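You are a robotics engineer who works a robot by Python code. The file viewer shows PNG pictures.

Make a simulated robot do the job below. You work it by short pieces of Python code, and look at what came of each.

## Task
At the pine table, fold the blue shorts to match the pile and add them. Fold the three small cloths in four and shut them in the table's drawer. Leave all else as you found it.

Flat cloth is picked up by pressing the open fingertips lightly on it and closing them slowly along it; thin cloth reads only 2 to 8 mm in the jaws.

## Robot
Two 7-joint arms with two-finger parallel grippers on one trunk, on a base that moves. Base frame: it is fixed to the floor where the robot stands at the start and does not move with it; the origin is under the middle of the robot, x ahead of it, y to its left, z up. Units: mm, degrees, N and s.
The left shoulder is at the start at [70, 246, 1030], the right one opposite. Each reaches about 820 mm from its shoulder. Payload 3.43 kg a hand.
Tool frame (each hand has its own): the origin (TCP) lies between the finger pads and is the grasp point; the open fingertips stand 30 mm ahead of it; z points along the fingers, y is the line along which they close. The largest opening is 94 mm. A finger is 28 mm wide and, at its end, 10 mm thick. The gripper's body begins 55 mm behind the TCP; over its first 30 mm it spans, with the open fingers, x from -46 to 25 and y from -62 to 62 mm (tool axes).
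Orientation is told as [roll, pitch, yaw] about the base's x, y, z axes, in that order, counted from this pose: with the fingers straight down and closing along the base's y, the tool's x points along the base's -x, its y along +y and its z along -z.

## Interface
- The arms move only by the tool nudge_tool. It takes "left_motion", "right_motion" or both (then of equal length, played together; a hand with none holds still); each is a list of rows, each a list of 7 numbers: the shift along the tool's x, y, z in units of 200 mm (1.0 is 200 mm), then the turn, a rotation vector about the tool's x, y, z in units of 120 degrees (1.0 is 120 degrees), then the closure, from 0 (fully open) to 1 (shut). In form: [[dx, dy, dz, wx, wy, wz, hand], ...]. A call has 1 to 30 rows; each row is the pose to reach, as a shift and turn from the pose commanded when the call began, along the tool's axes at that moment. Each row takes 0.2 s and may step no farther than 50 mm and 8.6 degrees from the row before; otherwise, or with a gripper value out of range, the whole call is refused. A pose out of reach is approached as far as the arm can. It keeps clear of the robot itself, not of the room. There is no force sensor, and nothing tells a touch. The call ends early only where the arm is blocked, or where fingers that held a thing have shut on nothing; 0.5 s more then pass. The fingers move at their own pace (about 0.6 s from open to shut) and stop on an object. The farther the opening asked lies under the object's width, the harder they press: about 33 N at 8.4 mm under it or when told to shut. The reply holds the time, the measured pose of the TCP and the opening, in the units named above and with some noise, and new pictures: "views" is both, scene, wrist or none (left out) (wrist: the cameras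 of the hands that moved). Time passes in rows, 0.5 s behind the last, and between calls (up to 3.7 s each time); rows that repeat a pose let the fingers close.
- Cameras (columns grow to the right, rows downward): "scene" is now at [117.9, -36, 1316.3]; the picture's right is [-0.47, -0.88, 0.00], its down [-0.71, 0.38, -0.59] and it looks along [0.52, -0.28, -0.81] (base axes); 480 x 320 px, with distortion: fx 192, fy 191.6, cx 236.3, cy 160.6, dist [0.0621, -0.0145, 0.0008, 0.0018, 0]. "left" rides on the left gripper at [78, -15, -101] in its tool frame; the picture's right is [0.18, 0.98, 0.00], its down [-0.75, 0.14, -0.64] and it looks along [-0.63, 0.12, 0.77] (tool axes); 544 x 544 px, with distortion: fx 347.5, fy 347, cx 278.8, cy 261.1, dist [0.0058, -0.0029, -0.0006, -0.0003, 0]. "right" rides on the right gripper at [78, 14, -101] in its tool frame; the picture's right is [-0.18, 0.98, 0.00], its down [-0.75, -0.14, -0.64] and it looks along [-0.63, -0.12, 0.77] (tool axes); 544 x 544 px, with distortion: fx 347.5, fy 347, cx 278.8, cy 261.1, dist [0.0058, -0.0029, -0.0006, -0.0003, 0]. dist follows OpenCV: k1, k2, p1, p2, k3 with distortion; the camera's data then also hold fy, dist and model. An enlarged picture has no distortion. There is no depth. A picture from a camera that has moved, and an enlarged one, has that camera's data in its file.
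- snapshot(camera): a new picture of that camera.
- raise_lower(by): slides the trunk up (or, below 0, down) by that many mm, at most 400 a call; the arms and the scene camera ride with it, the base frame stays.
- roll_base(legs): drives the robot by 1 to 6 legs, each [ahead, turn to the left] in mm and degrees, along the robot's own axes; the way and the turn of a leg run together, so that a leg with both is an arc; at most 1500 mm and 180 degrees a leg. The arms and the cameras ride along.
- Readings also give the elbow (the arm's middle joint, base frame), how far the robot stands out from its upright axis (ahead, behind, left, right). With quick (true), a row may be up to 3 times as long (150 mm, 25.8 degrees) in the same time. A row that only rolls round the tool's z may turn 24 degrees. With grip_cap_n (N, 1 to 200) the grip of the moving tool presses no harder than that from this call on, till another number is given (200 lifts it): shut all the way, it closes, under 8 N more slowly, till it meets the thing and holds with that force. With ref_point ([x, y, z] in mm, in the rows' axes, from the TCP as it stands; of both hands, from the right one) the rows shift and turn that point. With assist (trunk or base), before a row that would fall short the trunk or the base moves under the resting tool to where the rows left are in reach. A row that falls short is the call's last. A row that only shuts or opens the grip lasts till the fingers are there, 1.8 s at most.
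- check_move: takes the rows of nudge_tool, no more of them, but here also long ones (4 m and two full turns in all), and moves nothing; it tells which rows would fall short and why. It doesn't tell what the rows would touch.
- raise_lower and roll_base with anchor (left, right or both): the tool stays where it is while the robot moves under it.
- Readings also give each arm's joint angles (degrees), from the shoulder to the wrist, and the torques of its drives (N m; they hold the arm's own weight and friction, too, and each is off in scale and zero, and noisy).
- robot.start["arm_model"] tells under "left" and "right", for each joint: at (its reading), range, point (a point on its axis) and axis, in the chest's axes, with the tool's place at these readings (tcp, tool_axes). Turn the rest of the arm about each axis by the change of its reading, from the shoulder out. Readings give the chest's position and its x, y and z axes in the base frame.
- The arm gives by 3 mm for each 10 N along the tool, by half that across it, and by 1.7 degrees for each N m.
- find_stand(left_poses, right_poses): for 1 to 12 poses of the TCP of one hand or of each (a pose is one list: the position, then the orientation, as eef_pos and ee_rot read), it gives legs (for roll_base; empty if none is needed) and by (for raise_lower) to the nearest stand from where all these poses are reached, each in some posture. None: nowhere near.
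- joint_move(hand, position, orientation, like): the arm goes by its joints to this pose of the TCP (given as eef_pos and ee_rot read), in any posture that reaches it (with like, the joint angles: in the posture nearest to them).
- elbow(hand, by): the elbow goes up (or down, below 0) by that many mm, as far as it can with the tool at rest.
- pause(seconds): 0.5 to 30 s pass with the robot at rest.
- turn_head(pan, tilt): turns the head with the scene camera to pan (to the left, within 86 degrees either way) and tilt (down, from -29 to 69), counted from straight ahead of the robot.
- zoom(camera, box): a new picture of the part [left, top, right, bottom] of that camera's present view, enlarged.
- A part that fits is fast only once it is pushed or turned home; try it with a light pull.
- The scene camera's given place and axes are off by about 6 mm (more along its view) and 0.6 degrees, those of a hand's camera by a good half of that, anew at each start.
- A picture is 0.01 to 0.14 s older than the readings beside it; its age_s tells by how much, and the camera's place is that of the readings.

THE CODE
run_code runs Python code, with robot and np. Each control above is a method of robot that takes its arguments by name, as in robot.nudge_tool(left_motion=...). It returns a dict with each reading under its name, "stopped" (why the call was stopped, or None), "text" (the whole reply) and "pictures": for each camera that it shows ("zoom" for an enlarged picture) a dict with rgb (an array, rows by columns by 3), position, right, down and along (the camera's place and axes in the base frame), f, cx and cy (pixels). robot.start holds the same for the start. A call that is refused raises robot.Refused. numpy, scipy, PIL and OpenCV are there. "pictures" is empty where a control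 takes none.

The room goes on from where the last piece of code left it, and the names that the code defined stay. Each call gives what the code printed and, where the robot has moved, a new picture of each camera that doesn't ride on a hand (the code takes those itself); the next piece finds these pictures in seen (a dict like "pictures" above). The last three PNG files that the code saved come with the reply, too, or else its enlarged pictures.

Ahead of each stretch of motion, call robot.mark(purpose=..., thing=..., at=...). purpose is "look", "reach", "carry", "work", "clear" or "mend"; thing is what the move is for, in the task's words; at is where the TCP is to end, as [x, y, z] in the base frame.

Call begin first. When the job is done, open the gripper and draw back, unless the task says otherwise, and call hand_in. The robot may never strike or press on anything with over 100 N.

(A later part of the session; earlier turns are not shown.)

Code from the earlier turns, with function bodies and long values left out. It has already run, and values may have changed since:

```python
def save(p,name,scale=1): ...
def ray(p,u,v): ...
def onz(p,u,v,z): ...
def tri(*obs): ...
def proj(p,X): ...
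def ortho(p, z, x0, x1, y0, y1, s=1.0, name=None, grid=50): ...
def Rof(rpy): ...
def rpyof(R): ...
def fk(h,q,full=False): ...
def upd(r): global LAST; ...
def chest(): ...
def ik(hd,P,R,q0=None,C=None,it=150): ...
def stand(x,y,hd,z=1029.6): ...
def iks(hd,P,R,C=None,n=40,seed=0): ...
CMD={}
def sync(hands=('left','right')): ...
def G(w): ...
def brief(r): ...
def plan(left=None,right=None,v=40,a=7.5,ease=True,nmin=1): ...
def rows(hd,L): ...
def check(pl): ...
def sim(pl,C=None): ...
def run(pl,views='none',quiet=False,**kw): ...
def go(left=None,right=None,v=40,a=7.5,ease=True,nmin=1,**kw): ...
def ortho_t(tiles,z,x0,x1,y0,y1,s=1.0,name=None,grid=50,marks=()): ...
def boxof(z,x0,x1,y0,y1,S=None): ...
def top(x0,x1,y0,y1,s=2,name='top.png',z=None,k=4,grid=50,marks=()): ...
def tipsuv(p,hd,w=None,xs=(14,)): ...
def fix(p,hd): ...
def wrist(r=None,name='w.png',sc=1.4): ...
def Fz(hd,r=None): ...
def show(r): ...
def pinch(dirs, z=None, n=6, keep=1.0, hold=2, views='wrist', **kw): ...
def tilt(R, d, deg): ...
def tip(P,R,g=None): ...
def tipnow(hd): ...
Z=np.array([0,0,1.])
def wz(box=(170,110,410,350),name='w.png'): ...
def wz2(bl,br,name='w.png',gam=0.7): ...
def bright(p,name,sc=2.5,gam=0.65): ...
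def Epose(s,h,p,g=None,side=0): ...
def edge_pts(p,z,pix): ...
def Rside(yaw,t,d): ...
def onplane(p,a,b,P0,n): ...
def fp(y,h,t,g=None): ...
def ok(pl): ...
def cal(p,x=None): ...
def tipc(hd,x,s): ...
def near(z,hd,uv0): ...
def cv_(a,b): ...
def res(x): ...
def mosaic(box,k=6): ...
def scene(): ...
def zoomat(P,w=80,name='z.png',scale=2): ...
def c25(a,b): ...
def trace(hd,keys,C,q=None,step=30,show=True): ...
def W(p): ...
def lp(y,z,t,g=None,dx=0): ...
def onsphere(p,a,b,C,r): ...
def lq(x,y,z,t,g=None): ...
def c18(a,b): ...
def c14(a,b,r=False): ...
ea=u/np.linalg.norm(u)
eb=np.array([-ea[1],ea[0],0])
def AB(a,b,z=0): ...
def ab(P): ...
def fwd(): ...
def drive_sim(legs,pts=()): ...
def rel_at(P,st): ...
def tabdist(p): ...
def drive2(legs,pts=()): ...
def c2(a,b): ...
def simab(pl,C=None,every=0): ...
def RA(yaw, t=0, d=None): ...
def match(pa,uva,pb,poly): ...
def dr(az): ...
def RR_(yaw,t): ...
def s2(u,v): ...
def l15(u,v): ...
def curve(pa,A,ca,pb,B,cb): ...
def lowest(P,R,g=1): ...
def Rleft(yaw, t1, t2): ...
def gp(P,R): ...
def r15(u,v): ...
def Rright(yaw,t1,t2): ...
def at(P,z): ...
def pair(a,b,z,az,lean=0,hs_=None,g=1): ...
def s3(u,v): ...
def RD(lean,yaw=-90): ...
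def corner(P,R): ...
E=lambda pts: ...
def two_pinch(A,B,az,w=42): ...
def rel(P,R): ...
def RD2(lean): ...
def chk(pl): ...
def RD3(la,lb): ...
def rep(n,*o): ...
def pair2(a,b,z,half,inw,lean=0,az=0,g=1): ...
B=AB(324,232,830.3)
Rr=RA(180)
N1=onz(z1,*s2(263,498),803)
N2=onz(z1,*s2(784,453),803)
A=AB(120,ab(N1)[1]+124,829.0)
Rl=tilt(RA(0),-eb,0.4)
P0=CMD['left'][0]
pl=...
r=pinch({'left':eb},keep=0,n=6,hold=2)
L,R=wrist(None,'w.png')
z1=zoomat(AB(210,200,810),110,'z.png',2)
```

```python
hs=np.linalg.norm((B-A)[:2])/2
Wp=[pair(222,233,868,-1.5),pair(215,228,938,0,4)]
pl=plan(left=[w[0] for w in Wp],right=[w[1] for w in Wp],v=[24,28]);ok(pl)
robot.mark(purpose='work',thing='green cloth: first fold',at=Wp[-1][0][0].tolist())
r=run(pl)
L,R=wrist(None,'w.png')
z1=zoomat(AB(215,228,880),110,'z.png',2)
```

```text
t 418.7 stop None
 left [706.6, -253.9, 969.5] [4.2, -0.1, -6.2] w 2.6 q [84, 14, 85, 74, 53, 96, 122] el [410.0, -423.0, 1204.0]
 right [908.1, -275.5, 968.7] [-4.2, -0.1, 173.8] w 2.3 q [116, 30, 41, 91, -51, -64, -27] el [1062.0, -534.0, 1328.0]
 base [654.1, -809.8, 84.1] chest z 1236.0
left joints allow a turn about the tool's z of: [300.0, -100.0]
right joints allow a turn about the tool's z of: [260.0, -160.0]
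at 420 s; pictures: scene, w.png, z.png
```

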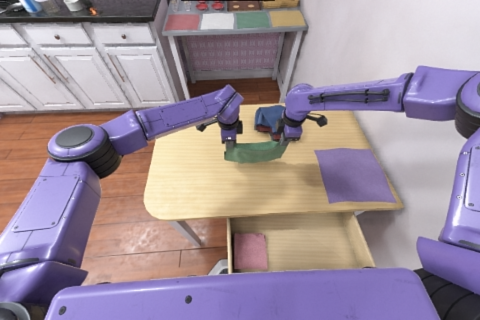

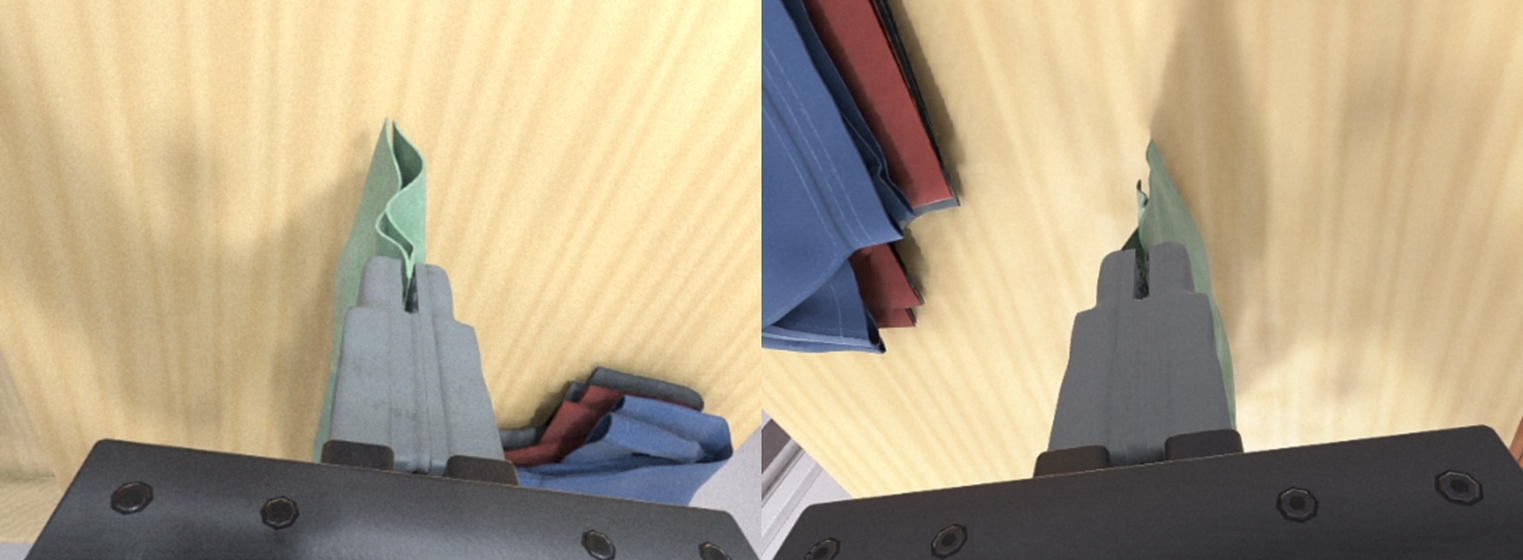

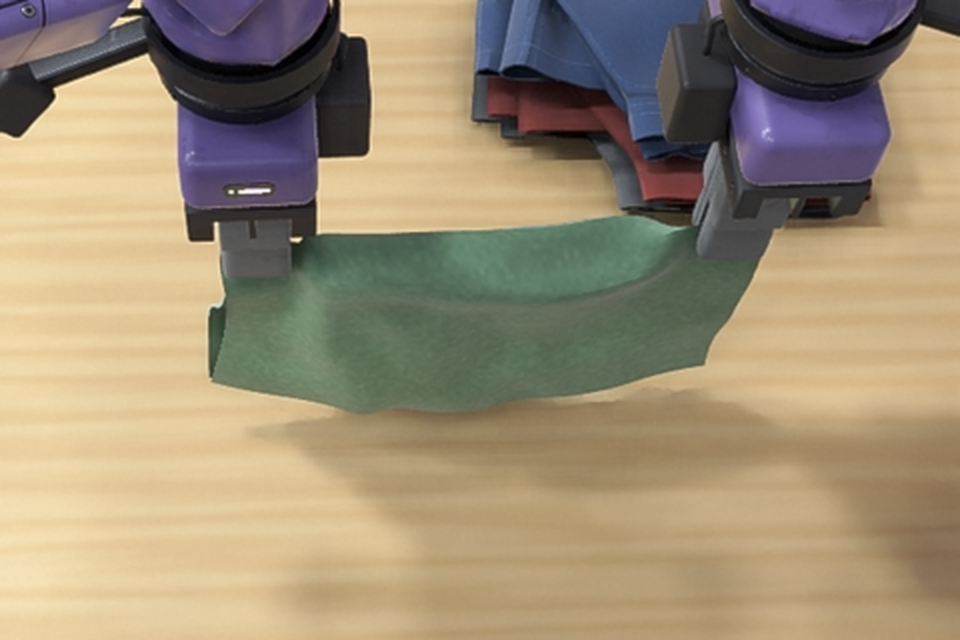

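```python
Wp=[pair(212,232,925,0,6,106),pair(212,214,903,0,10,107),pair(212,165,868,0,18,107),pair(212,115,833,0,29,107),pair(212,80,813,0,37,107)]
print(lowest(*Wp[-1][0]))
pl=plan(left=[w[0] for w in Wp],right=[w[1] for w in Wp],v=[12,16,24,26,20]);simab(pl);ok(pl);print(len(pl['left']))
r=run(pl)
L,R=wrist(None,'w.png')
z1=zoomat(AB(212,130,810),110,'z.png',2)
```

```text
{'tip': 807.0, 'fing': 828.9, 'body': 843.6, 'cam': 883.8}
left end q [ 44.  26.  86. 113. -27. 104. 150.] worst 0.1 elbow ab [-226.  -72. 1038.] [-165.   26. 1201.] max dq 15.0
right end q [  97.   40.   29.  129. -151.  -73.   58.] worst 0.1 elbow ab [ 495.  -27. 1238.] [ 543.  -13. 1337.] max dq 16.0
12
t 423.1 stop None
 left [680.8, -415.6, 838.4] [37.0, -0.2, -6.4] w 2.6 q [62, 23, 70, 113, -15, 100, 166] el [355.0, -466.0, 1096.0]
 right [891.8, -438.1, 838.1] [-37.3, 0.0, 174.0] w 2.3 q [96, 41, 30, 129, -151, -74, 58] el [1109.0, -553.0, 1234.0]
 base [654.1, -809.8, 84.1] chest z 1235.7
left joints allow a turn about the tool's z of: [210.0, -70.0]
right joints allow a turn about the tool's z of: [150.0, -150.0]
at 423 s; pictures: scene, w.png, z.png
```

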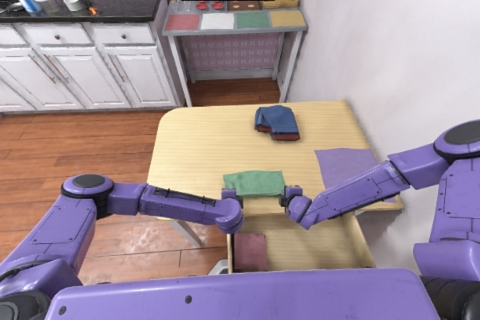

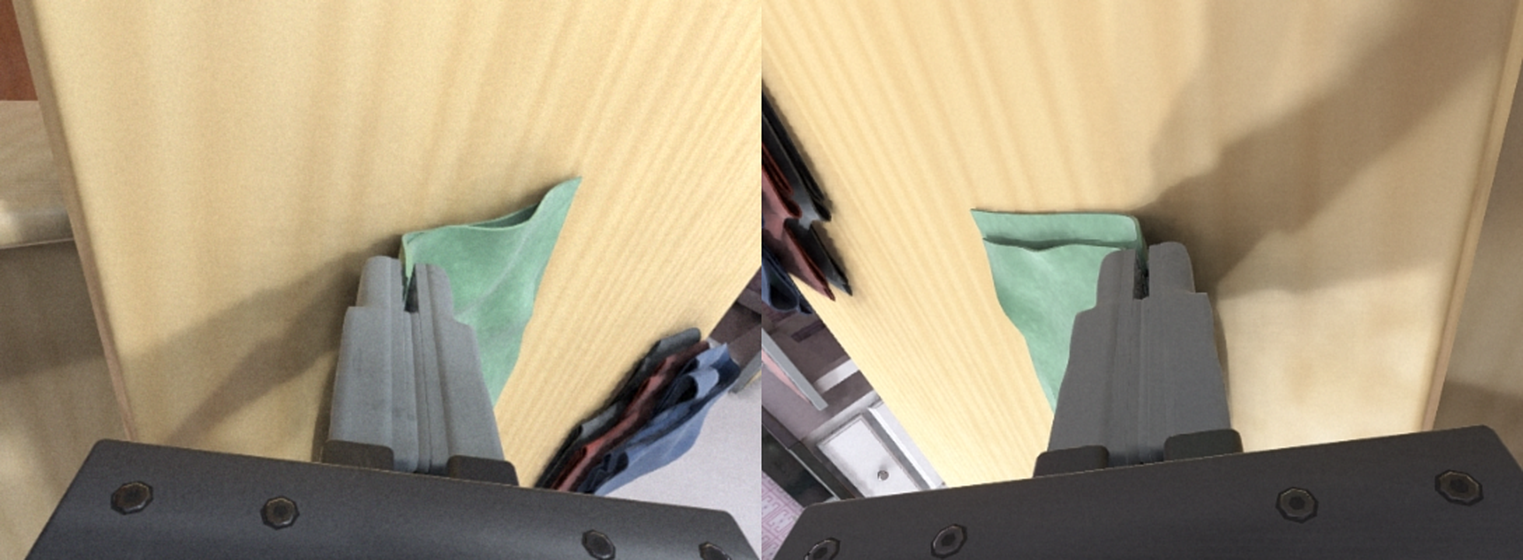

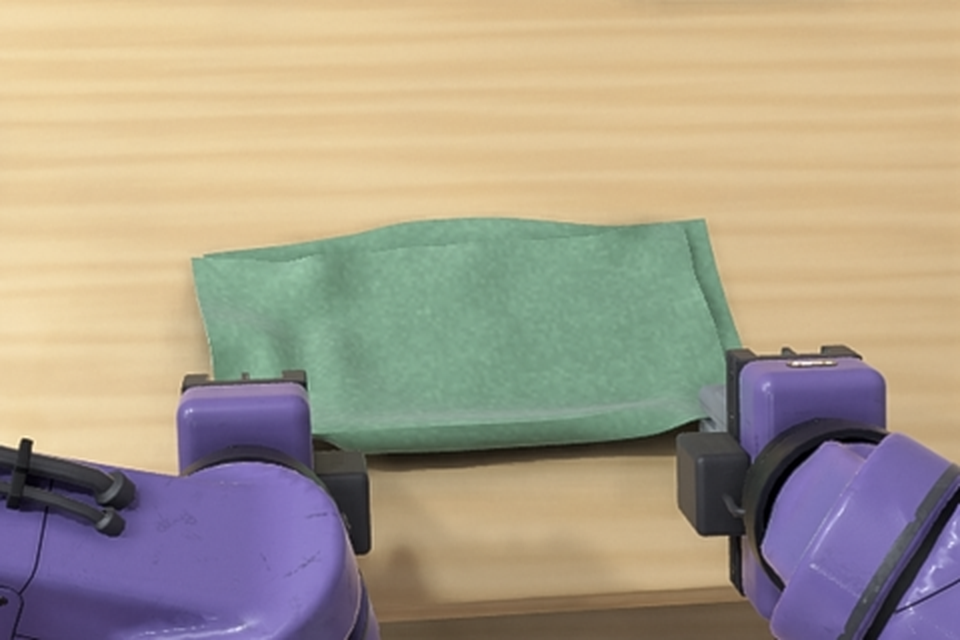

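```python
PL,RL,_=CMD['left'];PR,RR,_=CMD['right']
def rel(P,R): return [(P+2*Z,R,G(12)),(P+3*Z-4*R[:,2],R,G(18)),(P+2*Z-22*R[:,2]-6*eb,R,G(18))]
pre={'left':rel(PL,RL),'right':rel(PR,RR)}
C0=dict(CMD);CMD['left']=pre['left'][-1];CMD['right']=pre['right'][-1]
wl=[tip(AB(80,75,868),tilt(RA(0),eb,22),G(30)),tip(AB(20,120,900),RA(0),G(42))]
wr=[tip(AB(305,78,868),tilt(RA(200),eb,22),G(32)),tip(AB(214,122,858),RA(270),G(80))]
pl=plan(left=wl,right=wr,v=35,a=8);CMD.update(C0)
pl={h:pre[h]+pl[h] for h in pl};simab(pl);ok(pl);print(len(pl['left']))
robot.mark(purpose='reach',thing='green cloth: middle of the strip',at=AB(214,122,832).tolist())
r=run(pl)
L,R=wrist(None,'w.png')
z1=zoomat(AB(212,130,810),110,'z.png',2)
```

```text
left end q [ 56.  36. 109. 106.  24. 117. 116.] worst 0.1 elbow ab [-272.  -69. 1041.] [-225.  -46. 1103.] max dq 7.0
right end q [113.  13.  36. 102. -58. -48. -99.] worst 0.3 elbow ab [ 408.  -38. 1237.] [ 556.   13. 1381.] max dq 18.0
17
t 427.5 stop None
 left [602.2, -349.1, 931.6] [0.2, 0.2, -6.2] w 40.3 q [66, 38, 98, 106, 35, 108, 123] el [290.0, -470.0, 1140.0]
 right [794.3, -368.3, 888.9] [-0.1, 0.0, -95.9] w 80.6 q [112, 13, 37, 102, -58, -48, -98] el [986.0, -497.0, 1323.0]
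 base [654.1, -809.8, 84.1] chest z 1236.0
left joints allow a turn about the tool's z of: [310.0, -110.0]
right joints allow a turn about the tool's z of: [200.0, -80.0]
at 428 s; pictures: scene, w.png, z.png
```

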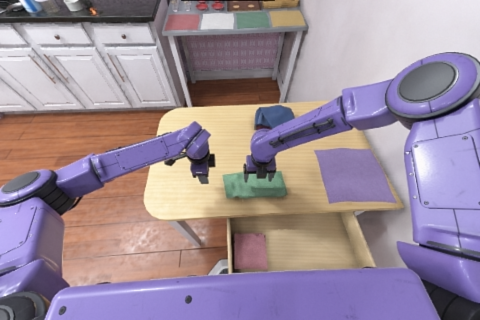

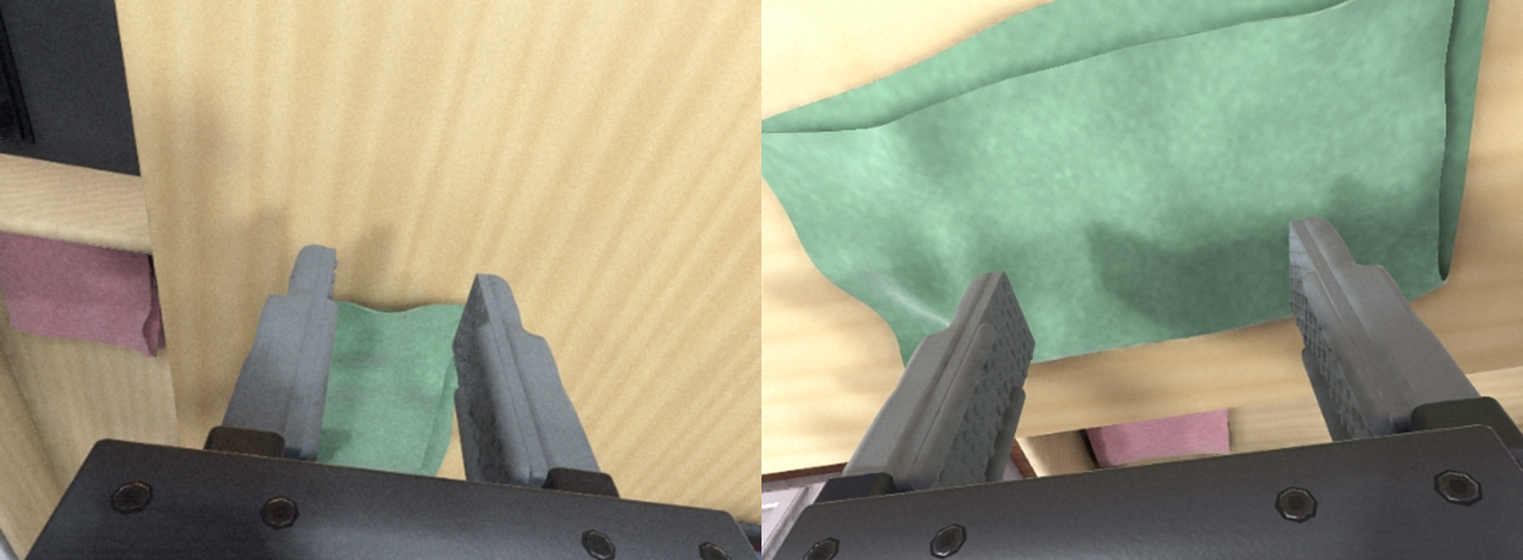

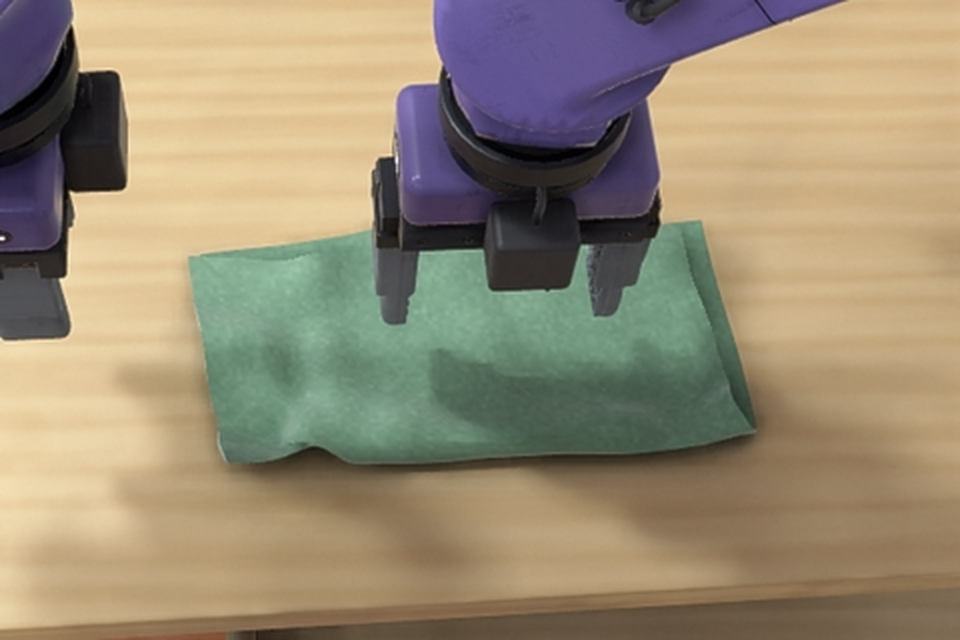

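```python
K=[onz(z1,*s2(u,v),z) for u,v,z in((189,257,806),(226,462,806),(756,431,806),(700,221,803),(480,457,808))]
print([ab(k).round() for k in K]);c=ab(np.mean(K[:4],0));print(c.round(1))
A=AB(c[0],c[1]-4,828.0);Rr=RA(270)
pl=plan(right=[(at(A,845),Rr,G(80))],v=22)
pl['right']+=[(at(A,835),Rr,G(80)),(A,Rr,G(80)),(A,Rr,G(80))]
ok(pl);r=run(pl,quiet=True);print(r['right_eef_pos'],r['right_ee_rot'])
robot.mark(purpose='work',thing='green cloth: second fold',at=A.tolist())
r=pinch({'right':ea},keep=0,n=10,hold=2)
L,R=wrist(None,'w.png')
z1=zoomat(AB(212,130,810),90,'z.png',2)
```

```text
[array([ 74., 174., 806.]), array([ 90.,  69., 806.]), array([330.,  71., 806.]), array([325., 182., 803.]), array([204.,  64., 808.])]
[204.8 124.1 805.2]
[784.8, -368.7, 832.3] [-0.2, 0.2, -96.0]
t 433.9 stop None
 left [602.3, -349.9, 932.1] [0.2, 0.2, -6.2] w 40.3 q [66, 38, 98, 106, 35, 108, 123] el [290.0, -470.0, 1140.0]
 right [784.7, -368.6, 832.3] [-0.1, 0.4, -96.1] w 9.4 q [104, 8, 35, 95, -63, -43, -97] el [963.0, -482.0, 1283.0]
 base [654.1, -809.8, 84.1] chest z 1236.9
right joints allow a turn about the tool's z of: [200.0, -80.0]
at 434 s; pictures: scene, w.png, z.png
```

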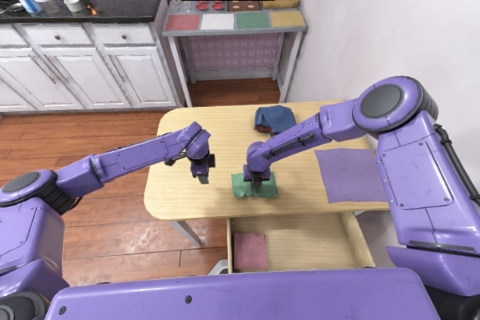

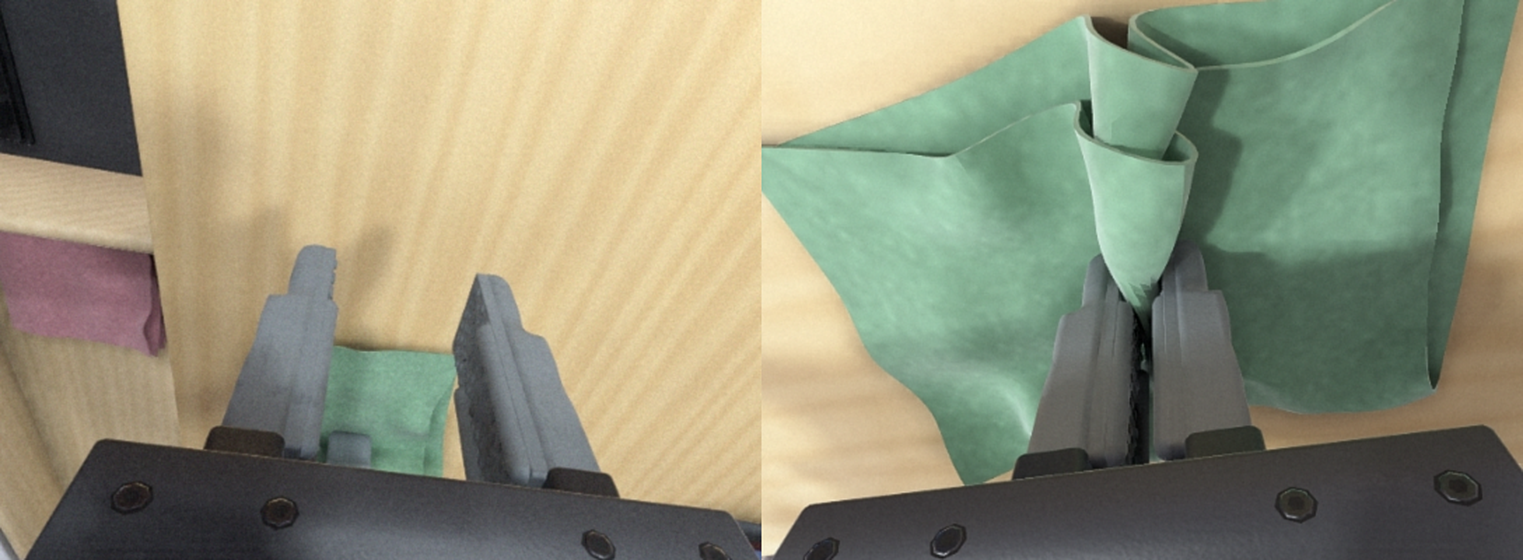

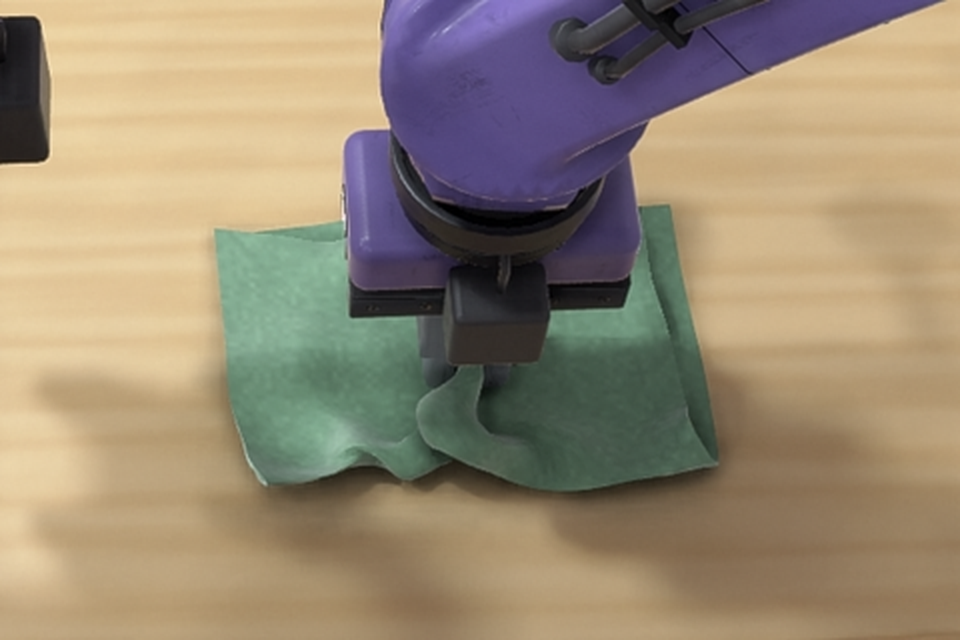

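```python
w1=[tip(at(A,862),RD3(0,0),1),tip(AB(235,95,925),RD3(0,3),1),tip(AB(290,40,930),RD3(2,8),1)]
pl=plan(right=w1,v=[22,26,30]);ok(pl)
robot.mark(purpose='carry',thing='green cloth into the drawer',at=AB(288,-110,728).tolist())
r=run(pl)
L,R=wrist(None,'w.png')
z1=zoomat(AB(290,40,880),90,'z.png',2)
```

```text
t 436.5 stop None
 left [602.2, -349.0, 931.5] [0.2, 0.2, -6.2] w 40.3 q [66, 38, 98, 106, 35, 108, 123] el [290.0, -470.0, 1140.0]
 right [860.5, -453.8, 960.6] [1.9, -7.7, -96.0] w 9.1 q [129, 30, 33, 123, -51, -58, -101] el [1062.0, -562.0, 1379.0]
 base [654.1, -809.8, 84.1] chest z 1236.6
right joints allow a turn about the tool's z of: [220.0, -90.0]
at 437 s; pictures: scene, w.png, z.png
```

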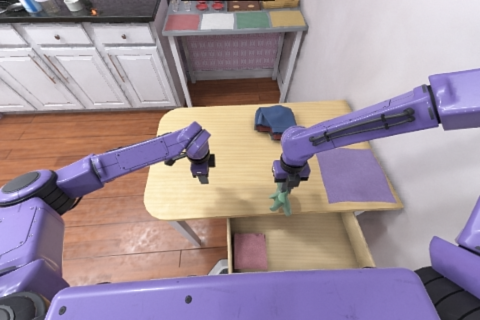

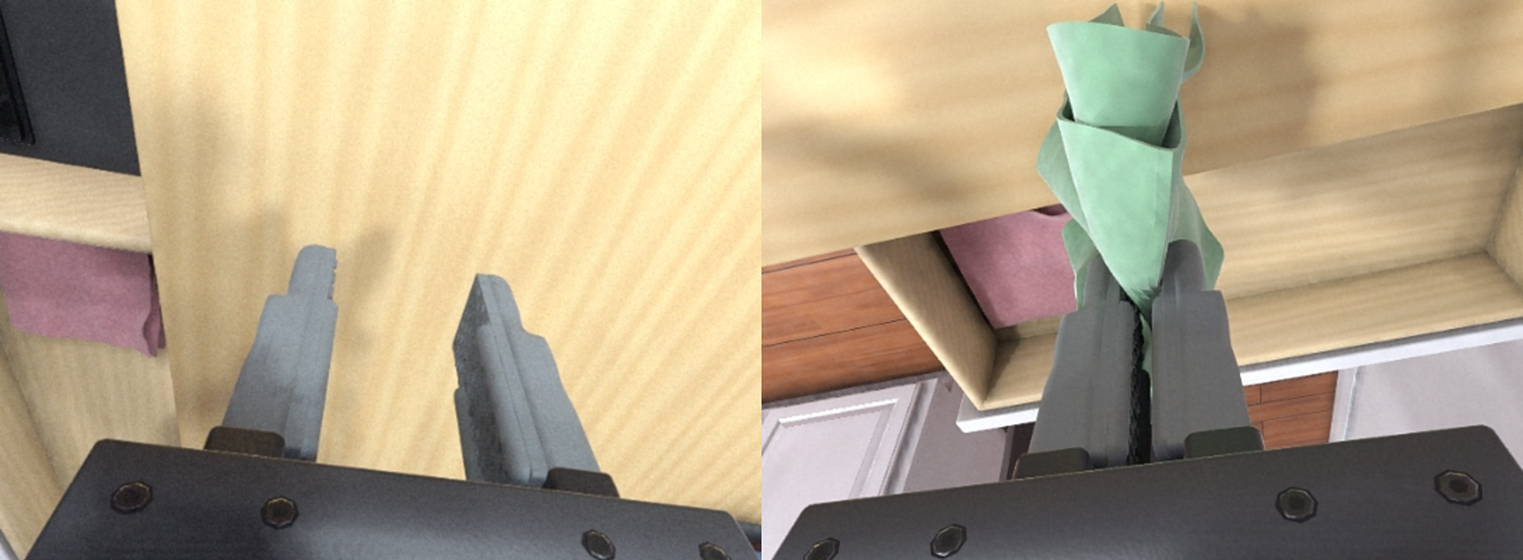

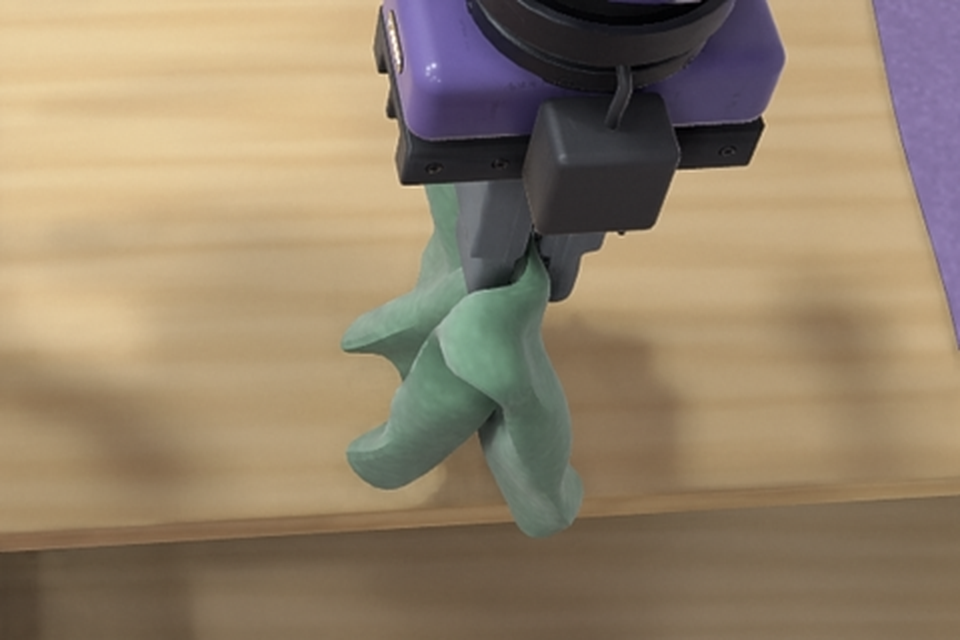

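```python
T=tipnow('right')
rep('lobe',(z1,*s2(343,347)),(R,*c14(1038,170,True)));rep('nearL',(z1,*s2(348,455)),(R,*c14(1063,230,True)));rep('nearR',(z1,*s2(582,490)),(R,*c14(1224,252,True)))
w1=[tip(AB(298,-40,930),RD3(6,14),1),tip(AB(296,-90,878),RD3(8,15),1),tip(AB(292,-104,815),RD3(6,5),1)]
w2=[tip(AB(312,-107,796),RD3(0,0),1),tip(AB(365,-107,772),RD3(-9,0),1),tip(AB(410,-107,738),RD3(-17,0),1),tip(AB(440,-107,712),RD3(-22,0),1),tip(AB(460,-107,700),RD3(-24,0),1)]
pl=plan(right=w1+w2,v=[32,30,26,16,20,20,18,14]);simab(pl);chk(pl)
P,R_,_=w2[-1];print([ab(P+R_@np.array([x,y,z])).round() for x,y,z in((0,62,-55),(0,62,-85),(90,30,-91),(110,30,-116))])
```

```text
lobe [246.  47. 847.] [1.7, 1.7] dist 94
nearL [245.  12. 837.] [1.3, 1.3] dist 107
nearR [320.  -9. 849.] [0.0, 0.0] dist 100
right end q [  99.   60.   -1.  109. -141.    9. -103.] worst 0.3 elbow ab [ 402. -127. 1229.] [ 626.   16. 1392.] max dq 17.0
21 every row is in reach
[array([ 551., -107.,  752.]), array([ 563., -107.,  780.]), array([537., -17., 798.]), array([547.,   3., 821.])]
at 437 s; pictures: scene
```

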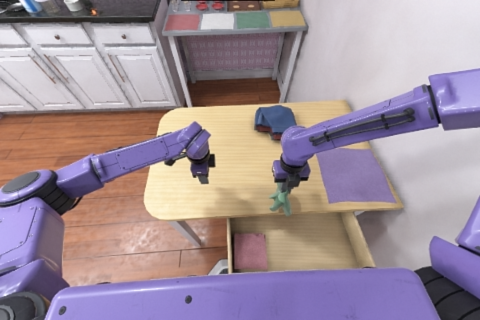

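```python
w2=[tip(AB(312,-108,796),RD3(0,0),1),tip(AB(365,-110,772),RD3(-9,0),1),tip(AB(410,-110,738),RD3(-17,0),1),tip(AB(440,-110,712),RD3(-21,0),1),tip(AB(460,-110,700),RD3(-23,0),1)]
pl=plan(right=w1+w2,v=[32,30,26,16,20,20,18,14]);ok(pl)
r=run(pl)
L,R=wrist(None,'w.png')
z1=zoomat(AB(400,-110,690),110,'z.png',2)
```

```text
t 441.9 stop None
 left [602.7, -348.9, 931.2] [0.2, 0.2, -6.2] w 40.3 q [66, 38, 98, 106, 35, 108, 123] el [290.0, -470.0, 1139.0]
 right [1026.1, -624.6, 727.8] [-22.9, 0.2, -95.9] w 6.5 q [100, 62, 0, 111, -149, 5, -95] el [1178.0, -655.0, 1229.0]
 base [654.1, -809.8, 84.1] chest z 1235.4
right joints allow a turn about the tool's z of: [310.0, -90.0]
at 442 s; pictures: scene, w.png, z.png
```

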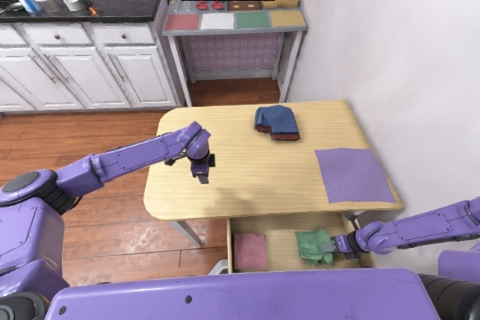

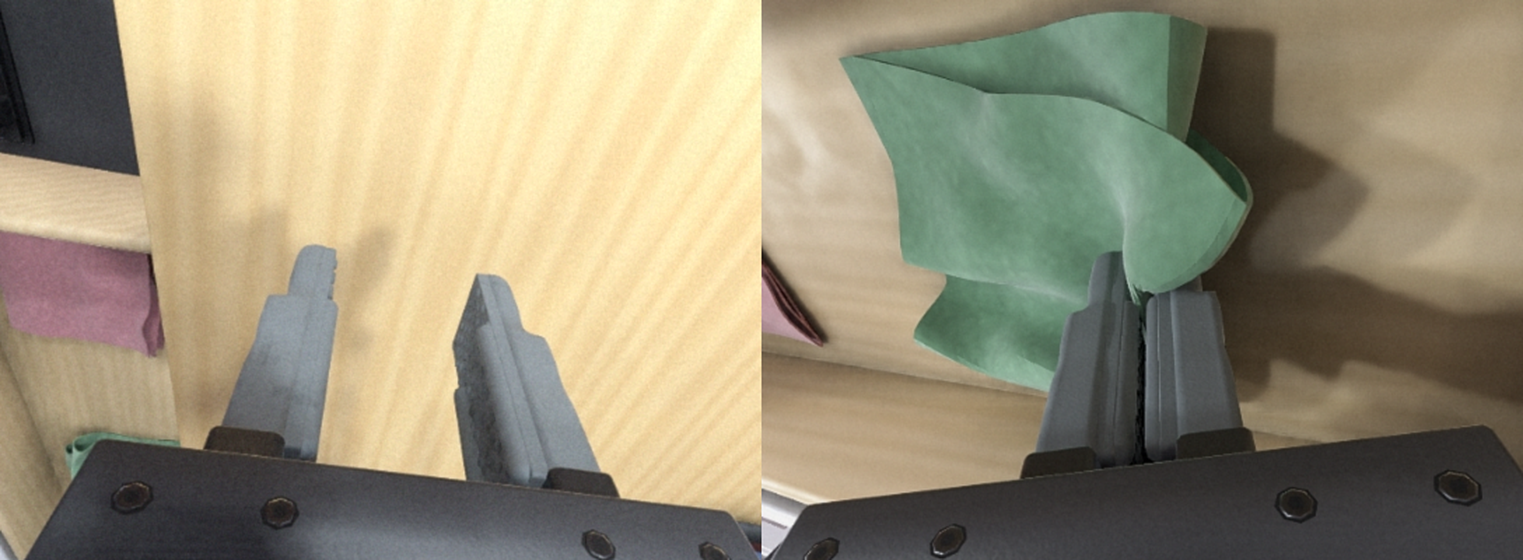

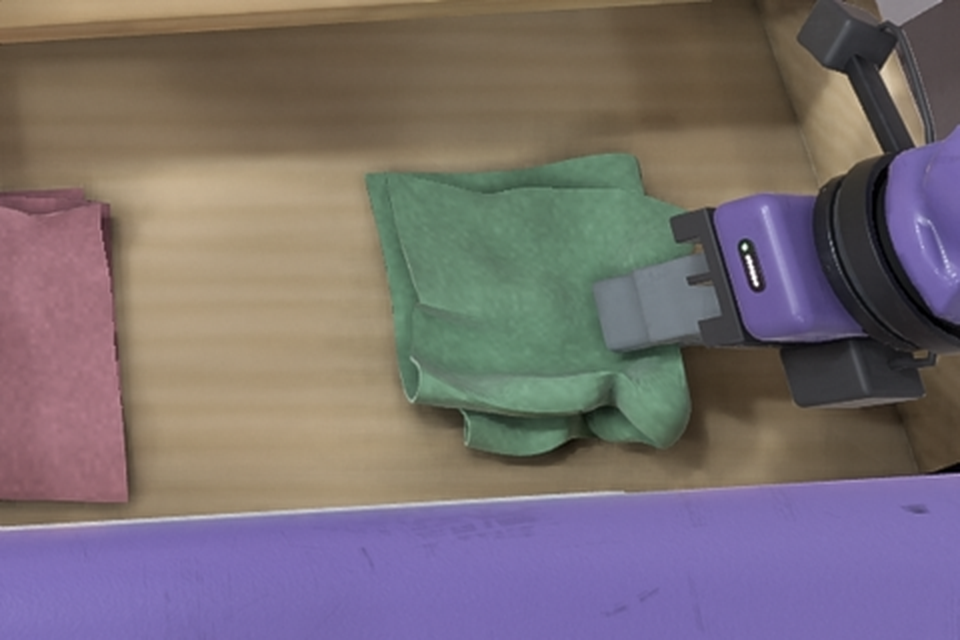

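```python
R0=RD3(-23,0)
pl={'right':[tip(AB(460,-110,702),R0,G(18)),tip(AB(462,-110,707),R0,G(32)),tip(AB(468,-110,718),R0,G(42)),tip(AB(479,-110,728),RD3(-21,0),G(42)),tip(AB(487,-110,742),RD3(-16,0),G(44)),tip(AB(478,-110,768),RD3(-9,0),G(50))]}
for P,R_,g in pl['right']: print([ab(P+R_@np.array([0,62,z])).round() for z in(-55,-85)])
ok(pl)
robot.mark(purpose='clear',thing='green cloth',at=pl['right'][-1][0].tolist())
r=run(pl)
L,R=wrist(None,'w.png')
z1=zoomat(AB(400,-110,690),110,'z.png',2)
```

```text
[array([ 550., -110.,  756.]), array([ 562., -110.,  784.])]
[array([ 552., -110.,  761.]), array([ 564., -110.,  789.])]
[array([ 558., -110.,  772.]), array([ 570., -110.,  800.])]
[array([ 567., -110.,  785.]), array([ 578., -110.,  813.])]
[array([ 570., -110.,  807.]), array([ 578., -110.,  835.])]
[array([ 553., -110.,  842.]), array([ 557., -110.,  872.])]
t 443.9 stop None
 left [603.1, -348.9, 931.3] [0.2, 0.2, -6.2] w 40.3 q [66, 38, 98, 106, 35, 108, 123] el [290.0, -470.0, 1140.0]
 right [1038.0, -626.4, 798.0] [-9.0, 0.1, -96.0] w 50.4 q [130, 61, -21, 129, -135, -18, -95] el [1178.0, -673.0, 1300.0]
 base [654.1, -809.8, 84.1] chest z 1237.0
right joints allow a turn about the tool's z of: [290.0, -110.0]
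at 444 s; pictures: scene, w.png, z.png
```

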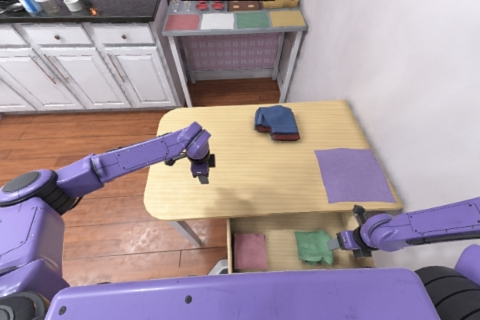

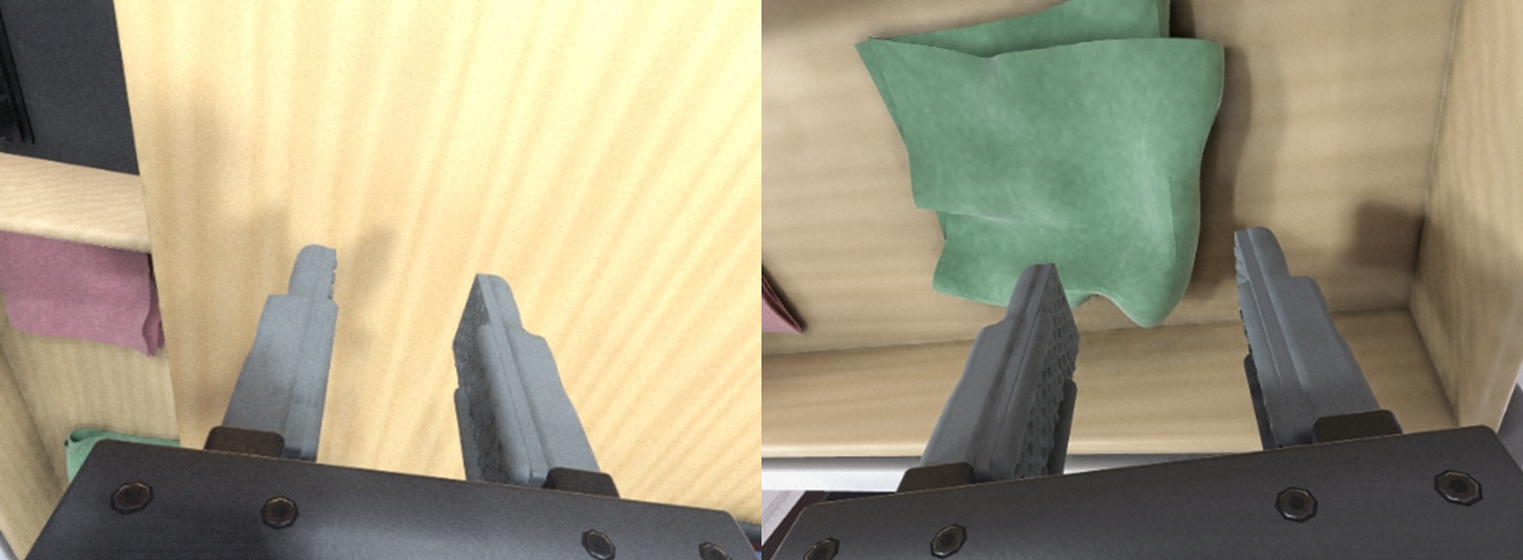

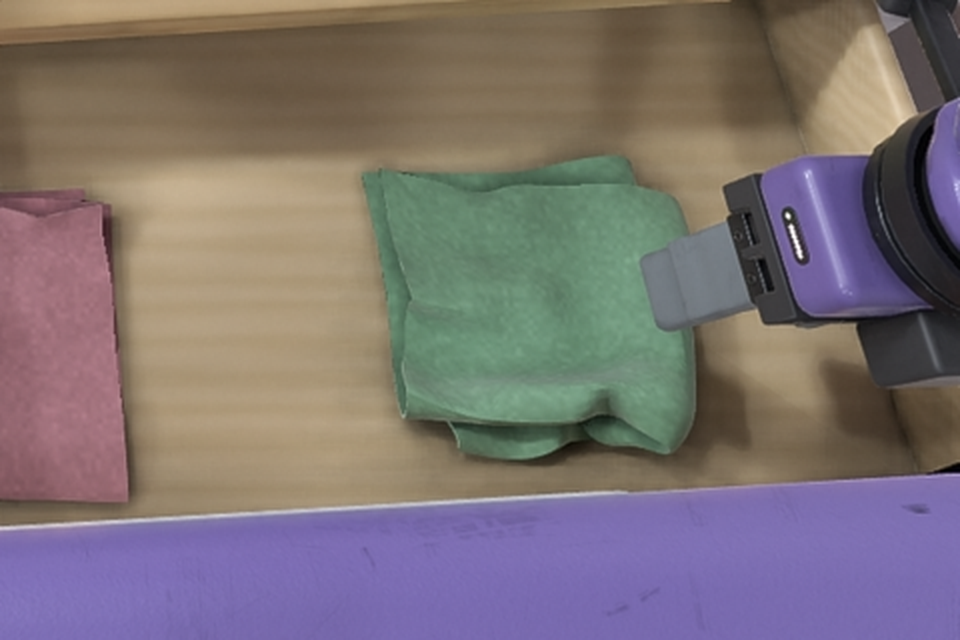

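```python
print([ab(onz(z1,*s2(u,v),z)).round() for u,v,z in((362,172,686),(625,155,690),(683,205,700),(670,453,695),(459,453,688),(402,417,695))])
print([ab(onz(R,*c14(u,v,True),z)).round() for u,v,z in((855,44,686),(1224,45,700),(1150,325,695),(934,288,695),(1410,307,684),(1440,130,684))])
k,e=tri((z1,*s2(668,453)),(R,*c14(1150,326,True)));print(ab(k).round(),e)
```

```text
[array([360., -41., 686.]), array([484., -41., 690.]), array([499., -66., 700.]), array([ 465., -165.,  695.]), array([ 377., -160.,  688.]), array([ 353., -146.,  695.])]
[array([355., -36., 686.]), array([500., -59., 700.]), array([ 451., -176.,  695.]), array([ 339., -143.,  695.]), array([ 578., -182.,  684.]), array([ 577., -102.,  684.])]
[ 456. -166.  711.] [1.1, 1.1]
at 444 s; pictures: none, as the robot has not moved
```

```python
zl=zoomat(AB(610,155,803),110,'zl.png',2)
Rr=RA(270);S=AB(420,-106,716.6);D=72*ea
pl=plan(right=[(at(S+6*ea,750),Rr,G(60)),(at(S,727),Rr,G(60))],v=[28,20])
pl['right']+=[(at(S,719),Rr,G(60)),(S,Rr,G(60))]+[(S+D*f,Rr,G(60)) for f in(0.08,0.28,0.52,0.76,0.94,1)]+[(at(S+D,728),Rr,G(60)),(at(S+D,760),Rr,G(60)),(at(S+D,800),Rr,G(56))]
simab(pl);ok(pl)
robot.mark(purpose='work',thing='green cloth: slide it to the end of the drawer',at=(S+D).tolist())
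r=run(pl)
L,R=wrist(None,'w.png')
```

```text
right end q [ 130.   64.  -18.  131. -130.  -35.  -92.] worst 0.1 elbow ab [ 605. -154. 1187.] [ 639.  -98. 1291.] max dq 18.0
t 448.1 stop None
 left [602.7, -349.0, 931.4] [0.2, 0.2, -6.2] w 40.3 q [66, 38, 98, 106, 35, 108, 123] el [290.0, -470.0, 1140.0]
 right [1047.1, -623.3, 800.1] [0.0, 0.3, -95.9] w 55.6 q [130, 63, -18, 131, -132, -34, -90] el [1182.0, -681.0, 1293.0]
 base [654.1, -809.8, 84.1] chest z 1235.7
right joints allow a turn about the tool's z of: [280.0, -120.0]
at 448 s; pictures: scene, zl.png, w.png
```

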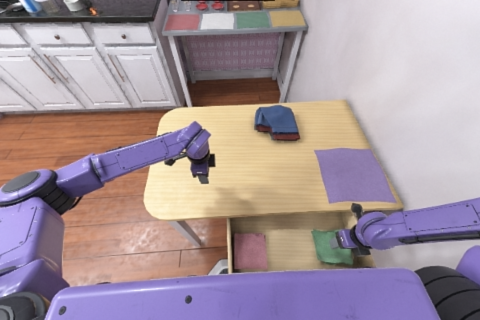

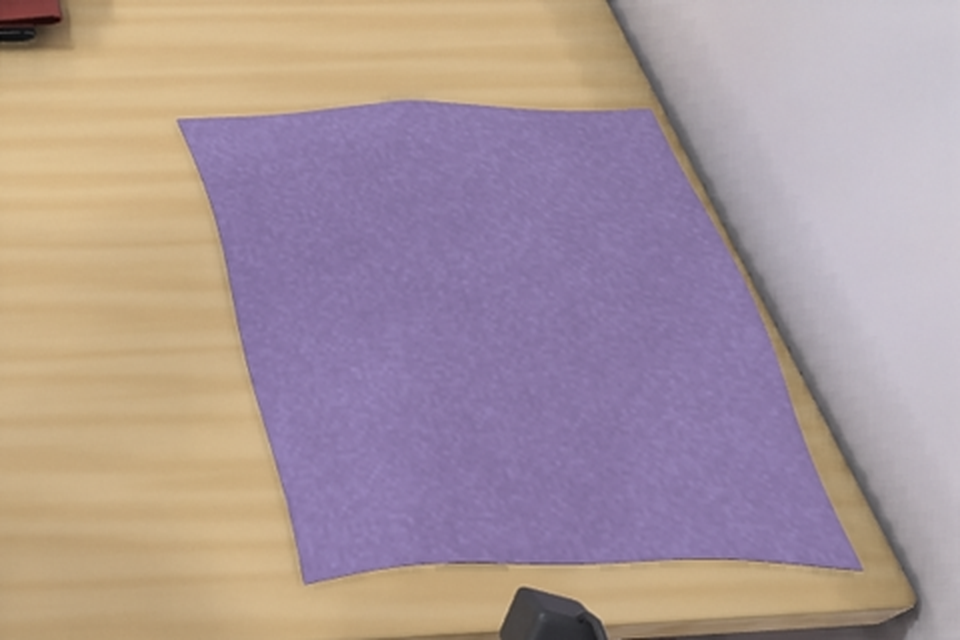

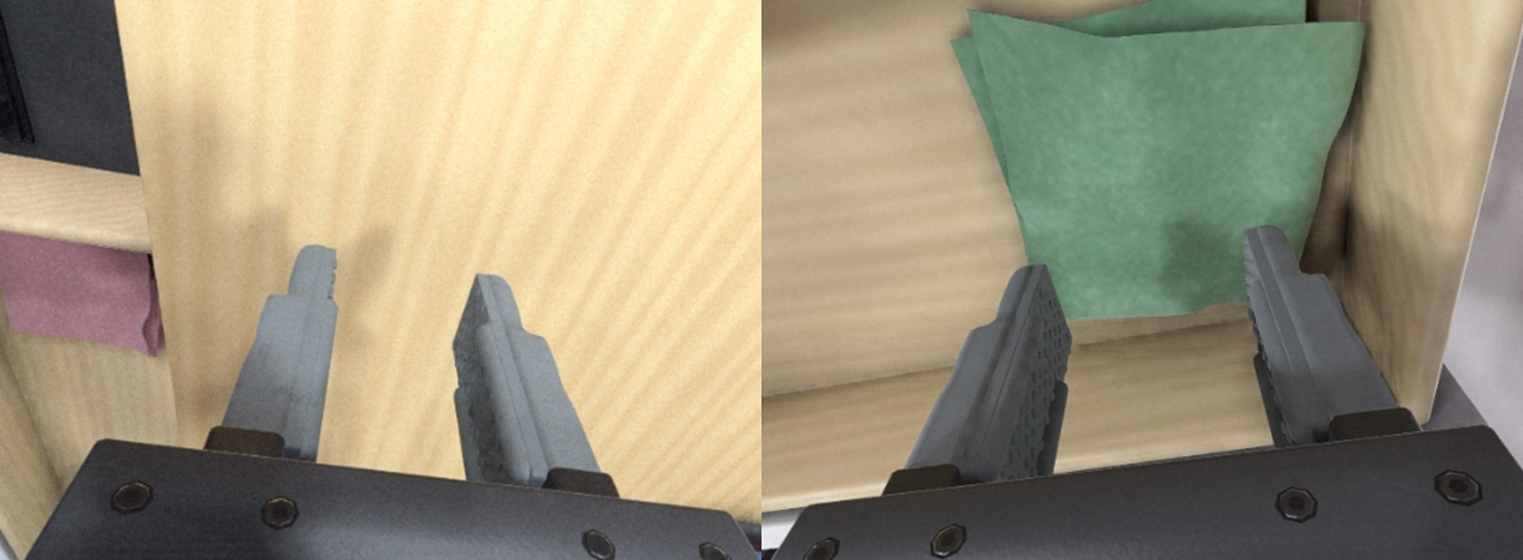

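```python
E=lambda pts:np.array([ab(onz(zl,*s2(u,v),803))[:2] for u,v in pts]).round().tolist()
print('far',E([(177,120),(300,113),(410,99),(530,110),(652,109)]))
print('near',E([(305,583),(440,563),(580,562),(720,560),(862,571)]))
print('left',E([(216,220),(240,335),(275,460)]),'right',E([(715,220),(765,330),(803,445)]))
S=AB(522,158,830.3);Rr=RA(180);D=-325*ea
w=[tip(AB(495,-80,838),RA(262),G(56)),tip(AB(512,70,868),RA(212),G(56)),(at(S,868),Rr,G(56)),(at(S,843),Rr,G(56))]
pl=plan(right=w,v=[32,40,34,18],a=8);pl['right']+=[(at(S,834),Rr,G(56)),(S,Rr,G(56))]
simab(pl);chk(pl)
```

```text
far [[490.0, 280.0], [555.0, 281.0], [615.0, 287.0], [675.0, 276.0], [739.0, 273.0]]
near [[480.0, 29.0], [543.0, 35.0], [605.0, 32.0], [667.0, 30.0], [727.0, 21.0]]
left [[493.0, 218.0], [487.0, 153.0], [485.0, 88.0]] right [[742.0, 204.0], [739.0, 142.0], [729.0, 82.0]]
right end q [113.  33.   6.  87. -31. -33. -75.] worst 0.2 elbow ab [ 524. -143. 1303.] [ 621.  -24. 1405.] max dq 19.0
17 every row is in reach
at 448 s; pictures: scene
```

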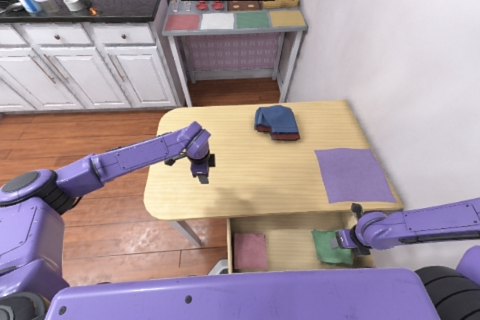

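```python
S=AB(512,156,830.0)
w=[tip(AB(495,-80,838),RA(262),G(56)),tip(AB(506,70,868),RA(212),G(56)),(at(S,868),Rr,G(56)),(at(S,843),Rr,G(56))]
pl=plan(right=w,v=[32,40,34,18],a=8);pl['right']+=[(at(S,834),Rr,G(56)),(S,Rr,G(56))]
ok(pl)
robot.mark(purpose='reach',thing='lilac cloth',at=S.tolist())
r=run(pl,quiet=True);print(r['right_eef_pos'],r['right_elbow'])
assert 831<r['right_eef_pos'][2]<834
pl=plan(right=[(S+D,Rr,G(56))],v=34);simab(pl);ok(pl)
robot.mark(purpose='work',thing='lilac cloth: draw it into reach of both hands',at=(S+D).tolist())
r=run(pl,quiet=True);print(r['right_eef_pos'])
A=AB(180,155,830.3);B=AB(394,155,830.3)
pl=plan(right=[(at(S+D+6*ea,850),Rr,G(52)),(at(B-40*ea,882),Rr,G(46)),(at(B,876),Rr,G(46))],left=[tip(AB(28,124,898),RA(0),G(46)),(at(A-55*ea,890),RA(0),G(46)),(at(A,876),RA(0),G(46))],v=[16,38,26]);simab(pl);ok(pl)
robot.mark(purpose='reach',thing='lilac cloth: both ends of its middle line',at=B.tolist())
r=run(pl)
L,R=wrist(None,'w.png')
z1=zoomat(AB(288,155,805),130,'z.png',2)
```

```text
[1094.1, -364.6, 832.1] [1084.0, -543.0, 1307.0]
right end q [109. -12.  18.  84. -20. -32. -39.] worst 0.0 elbow ab [ 298.  -17. 1303.] [ 509.   19. 1319.] max dq 5.0
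[771.0, -330.8, 831.7]
left end q [ 64.   4.  95.  71.  32. 102. 125.] worst 0.3 elbow ab [-276.  -32. 1109.] [-116.    2. 1138.] max dq 6.0
right end q [121.  16.   8. 100. -28. -30. -59.] worst 0.1 elbow ab [ 299.   -7. 1311.] [ 444.   12. 1362.] max dq 6.0
t 457.2 stop None
 left [765.7, -331.2, 876.9] [0.1, 0.2, -6.2] w 46.3 q [64, 4, 95, 71, 33, 102, 126] el [456.0, -452.0, 1112.0]
 right [977.2, -354.4, 876.7] [-0.3, -0.1, 174.2] w 47.6 q [122, 16, 7, 100, -28, -29, -60] el [1010.0, -520.0, 1358.0]
 base [654.1, -809.8, 84.1] chest z 1235.8
left joints allow a turn about the tool's z of: [310.0, -80.0]
right joints allow a turn about the tool's z of: [270.0, -140.0]
at 457 s; pictures: scene, w.png, z.png
```

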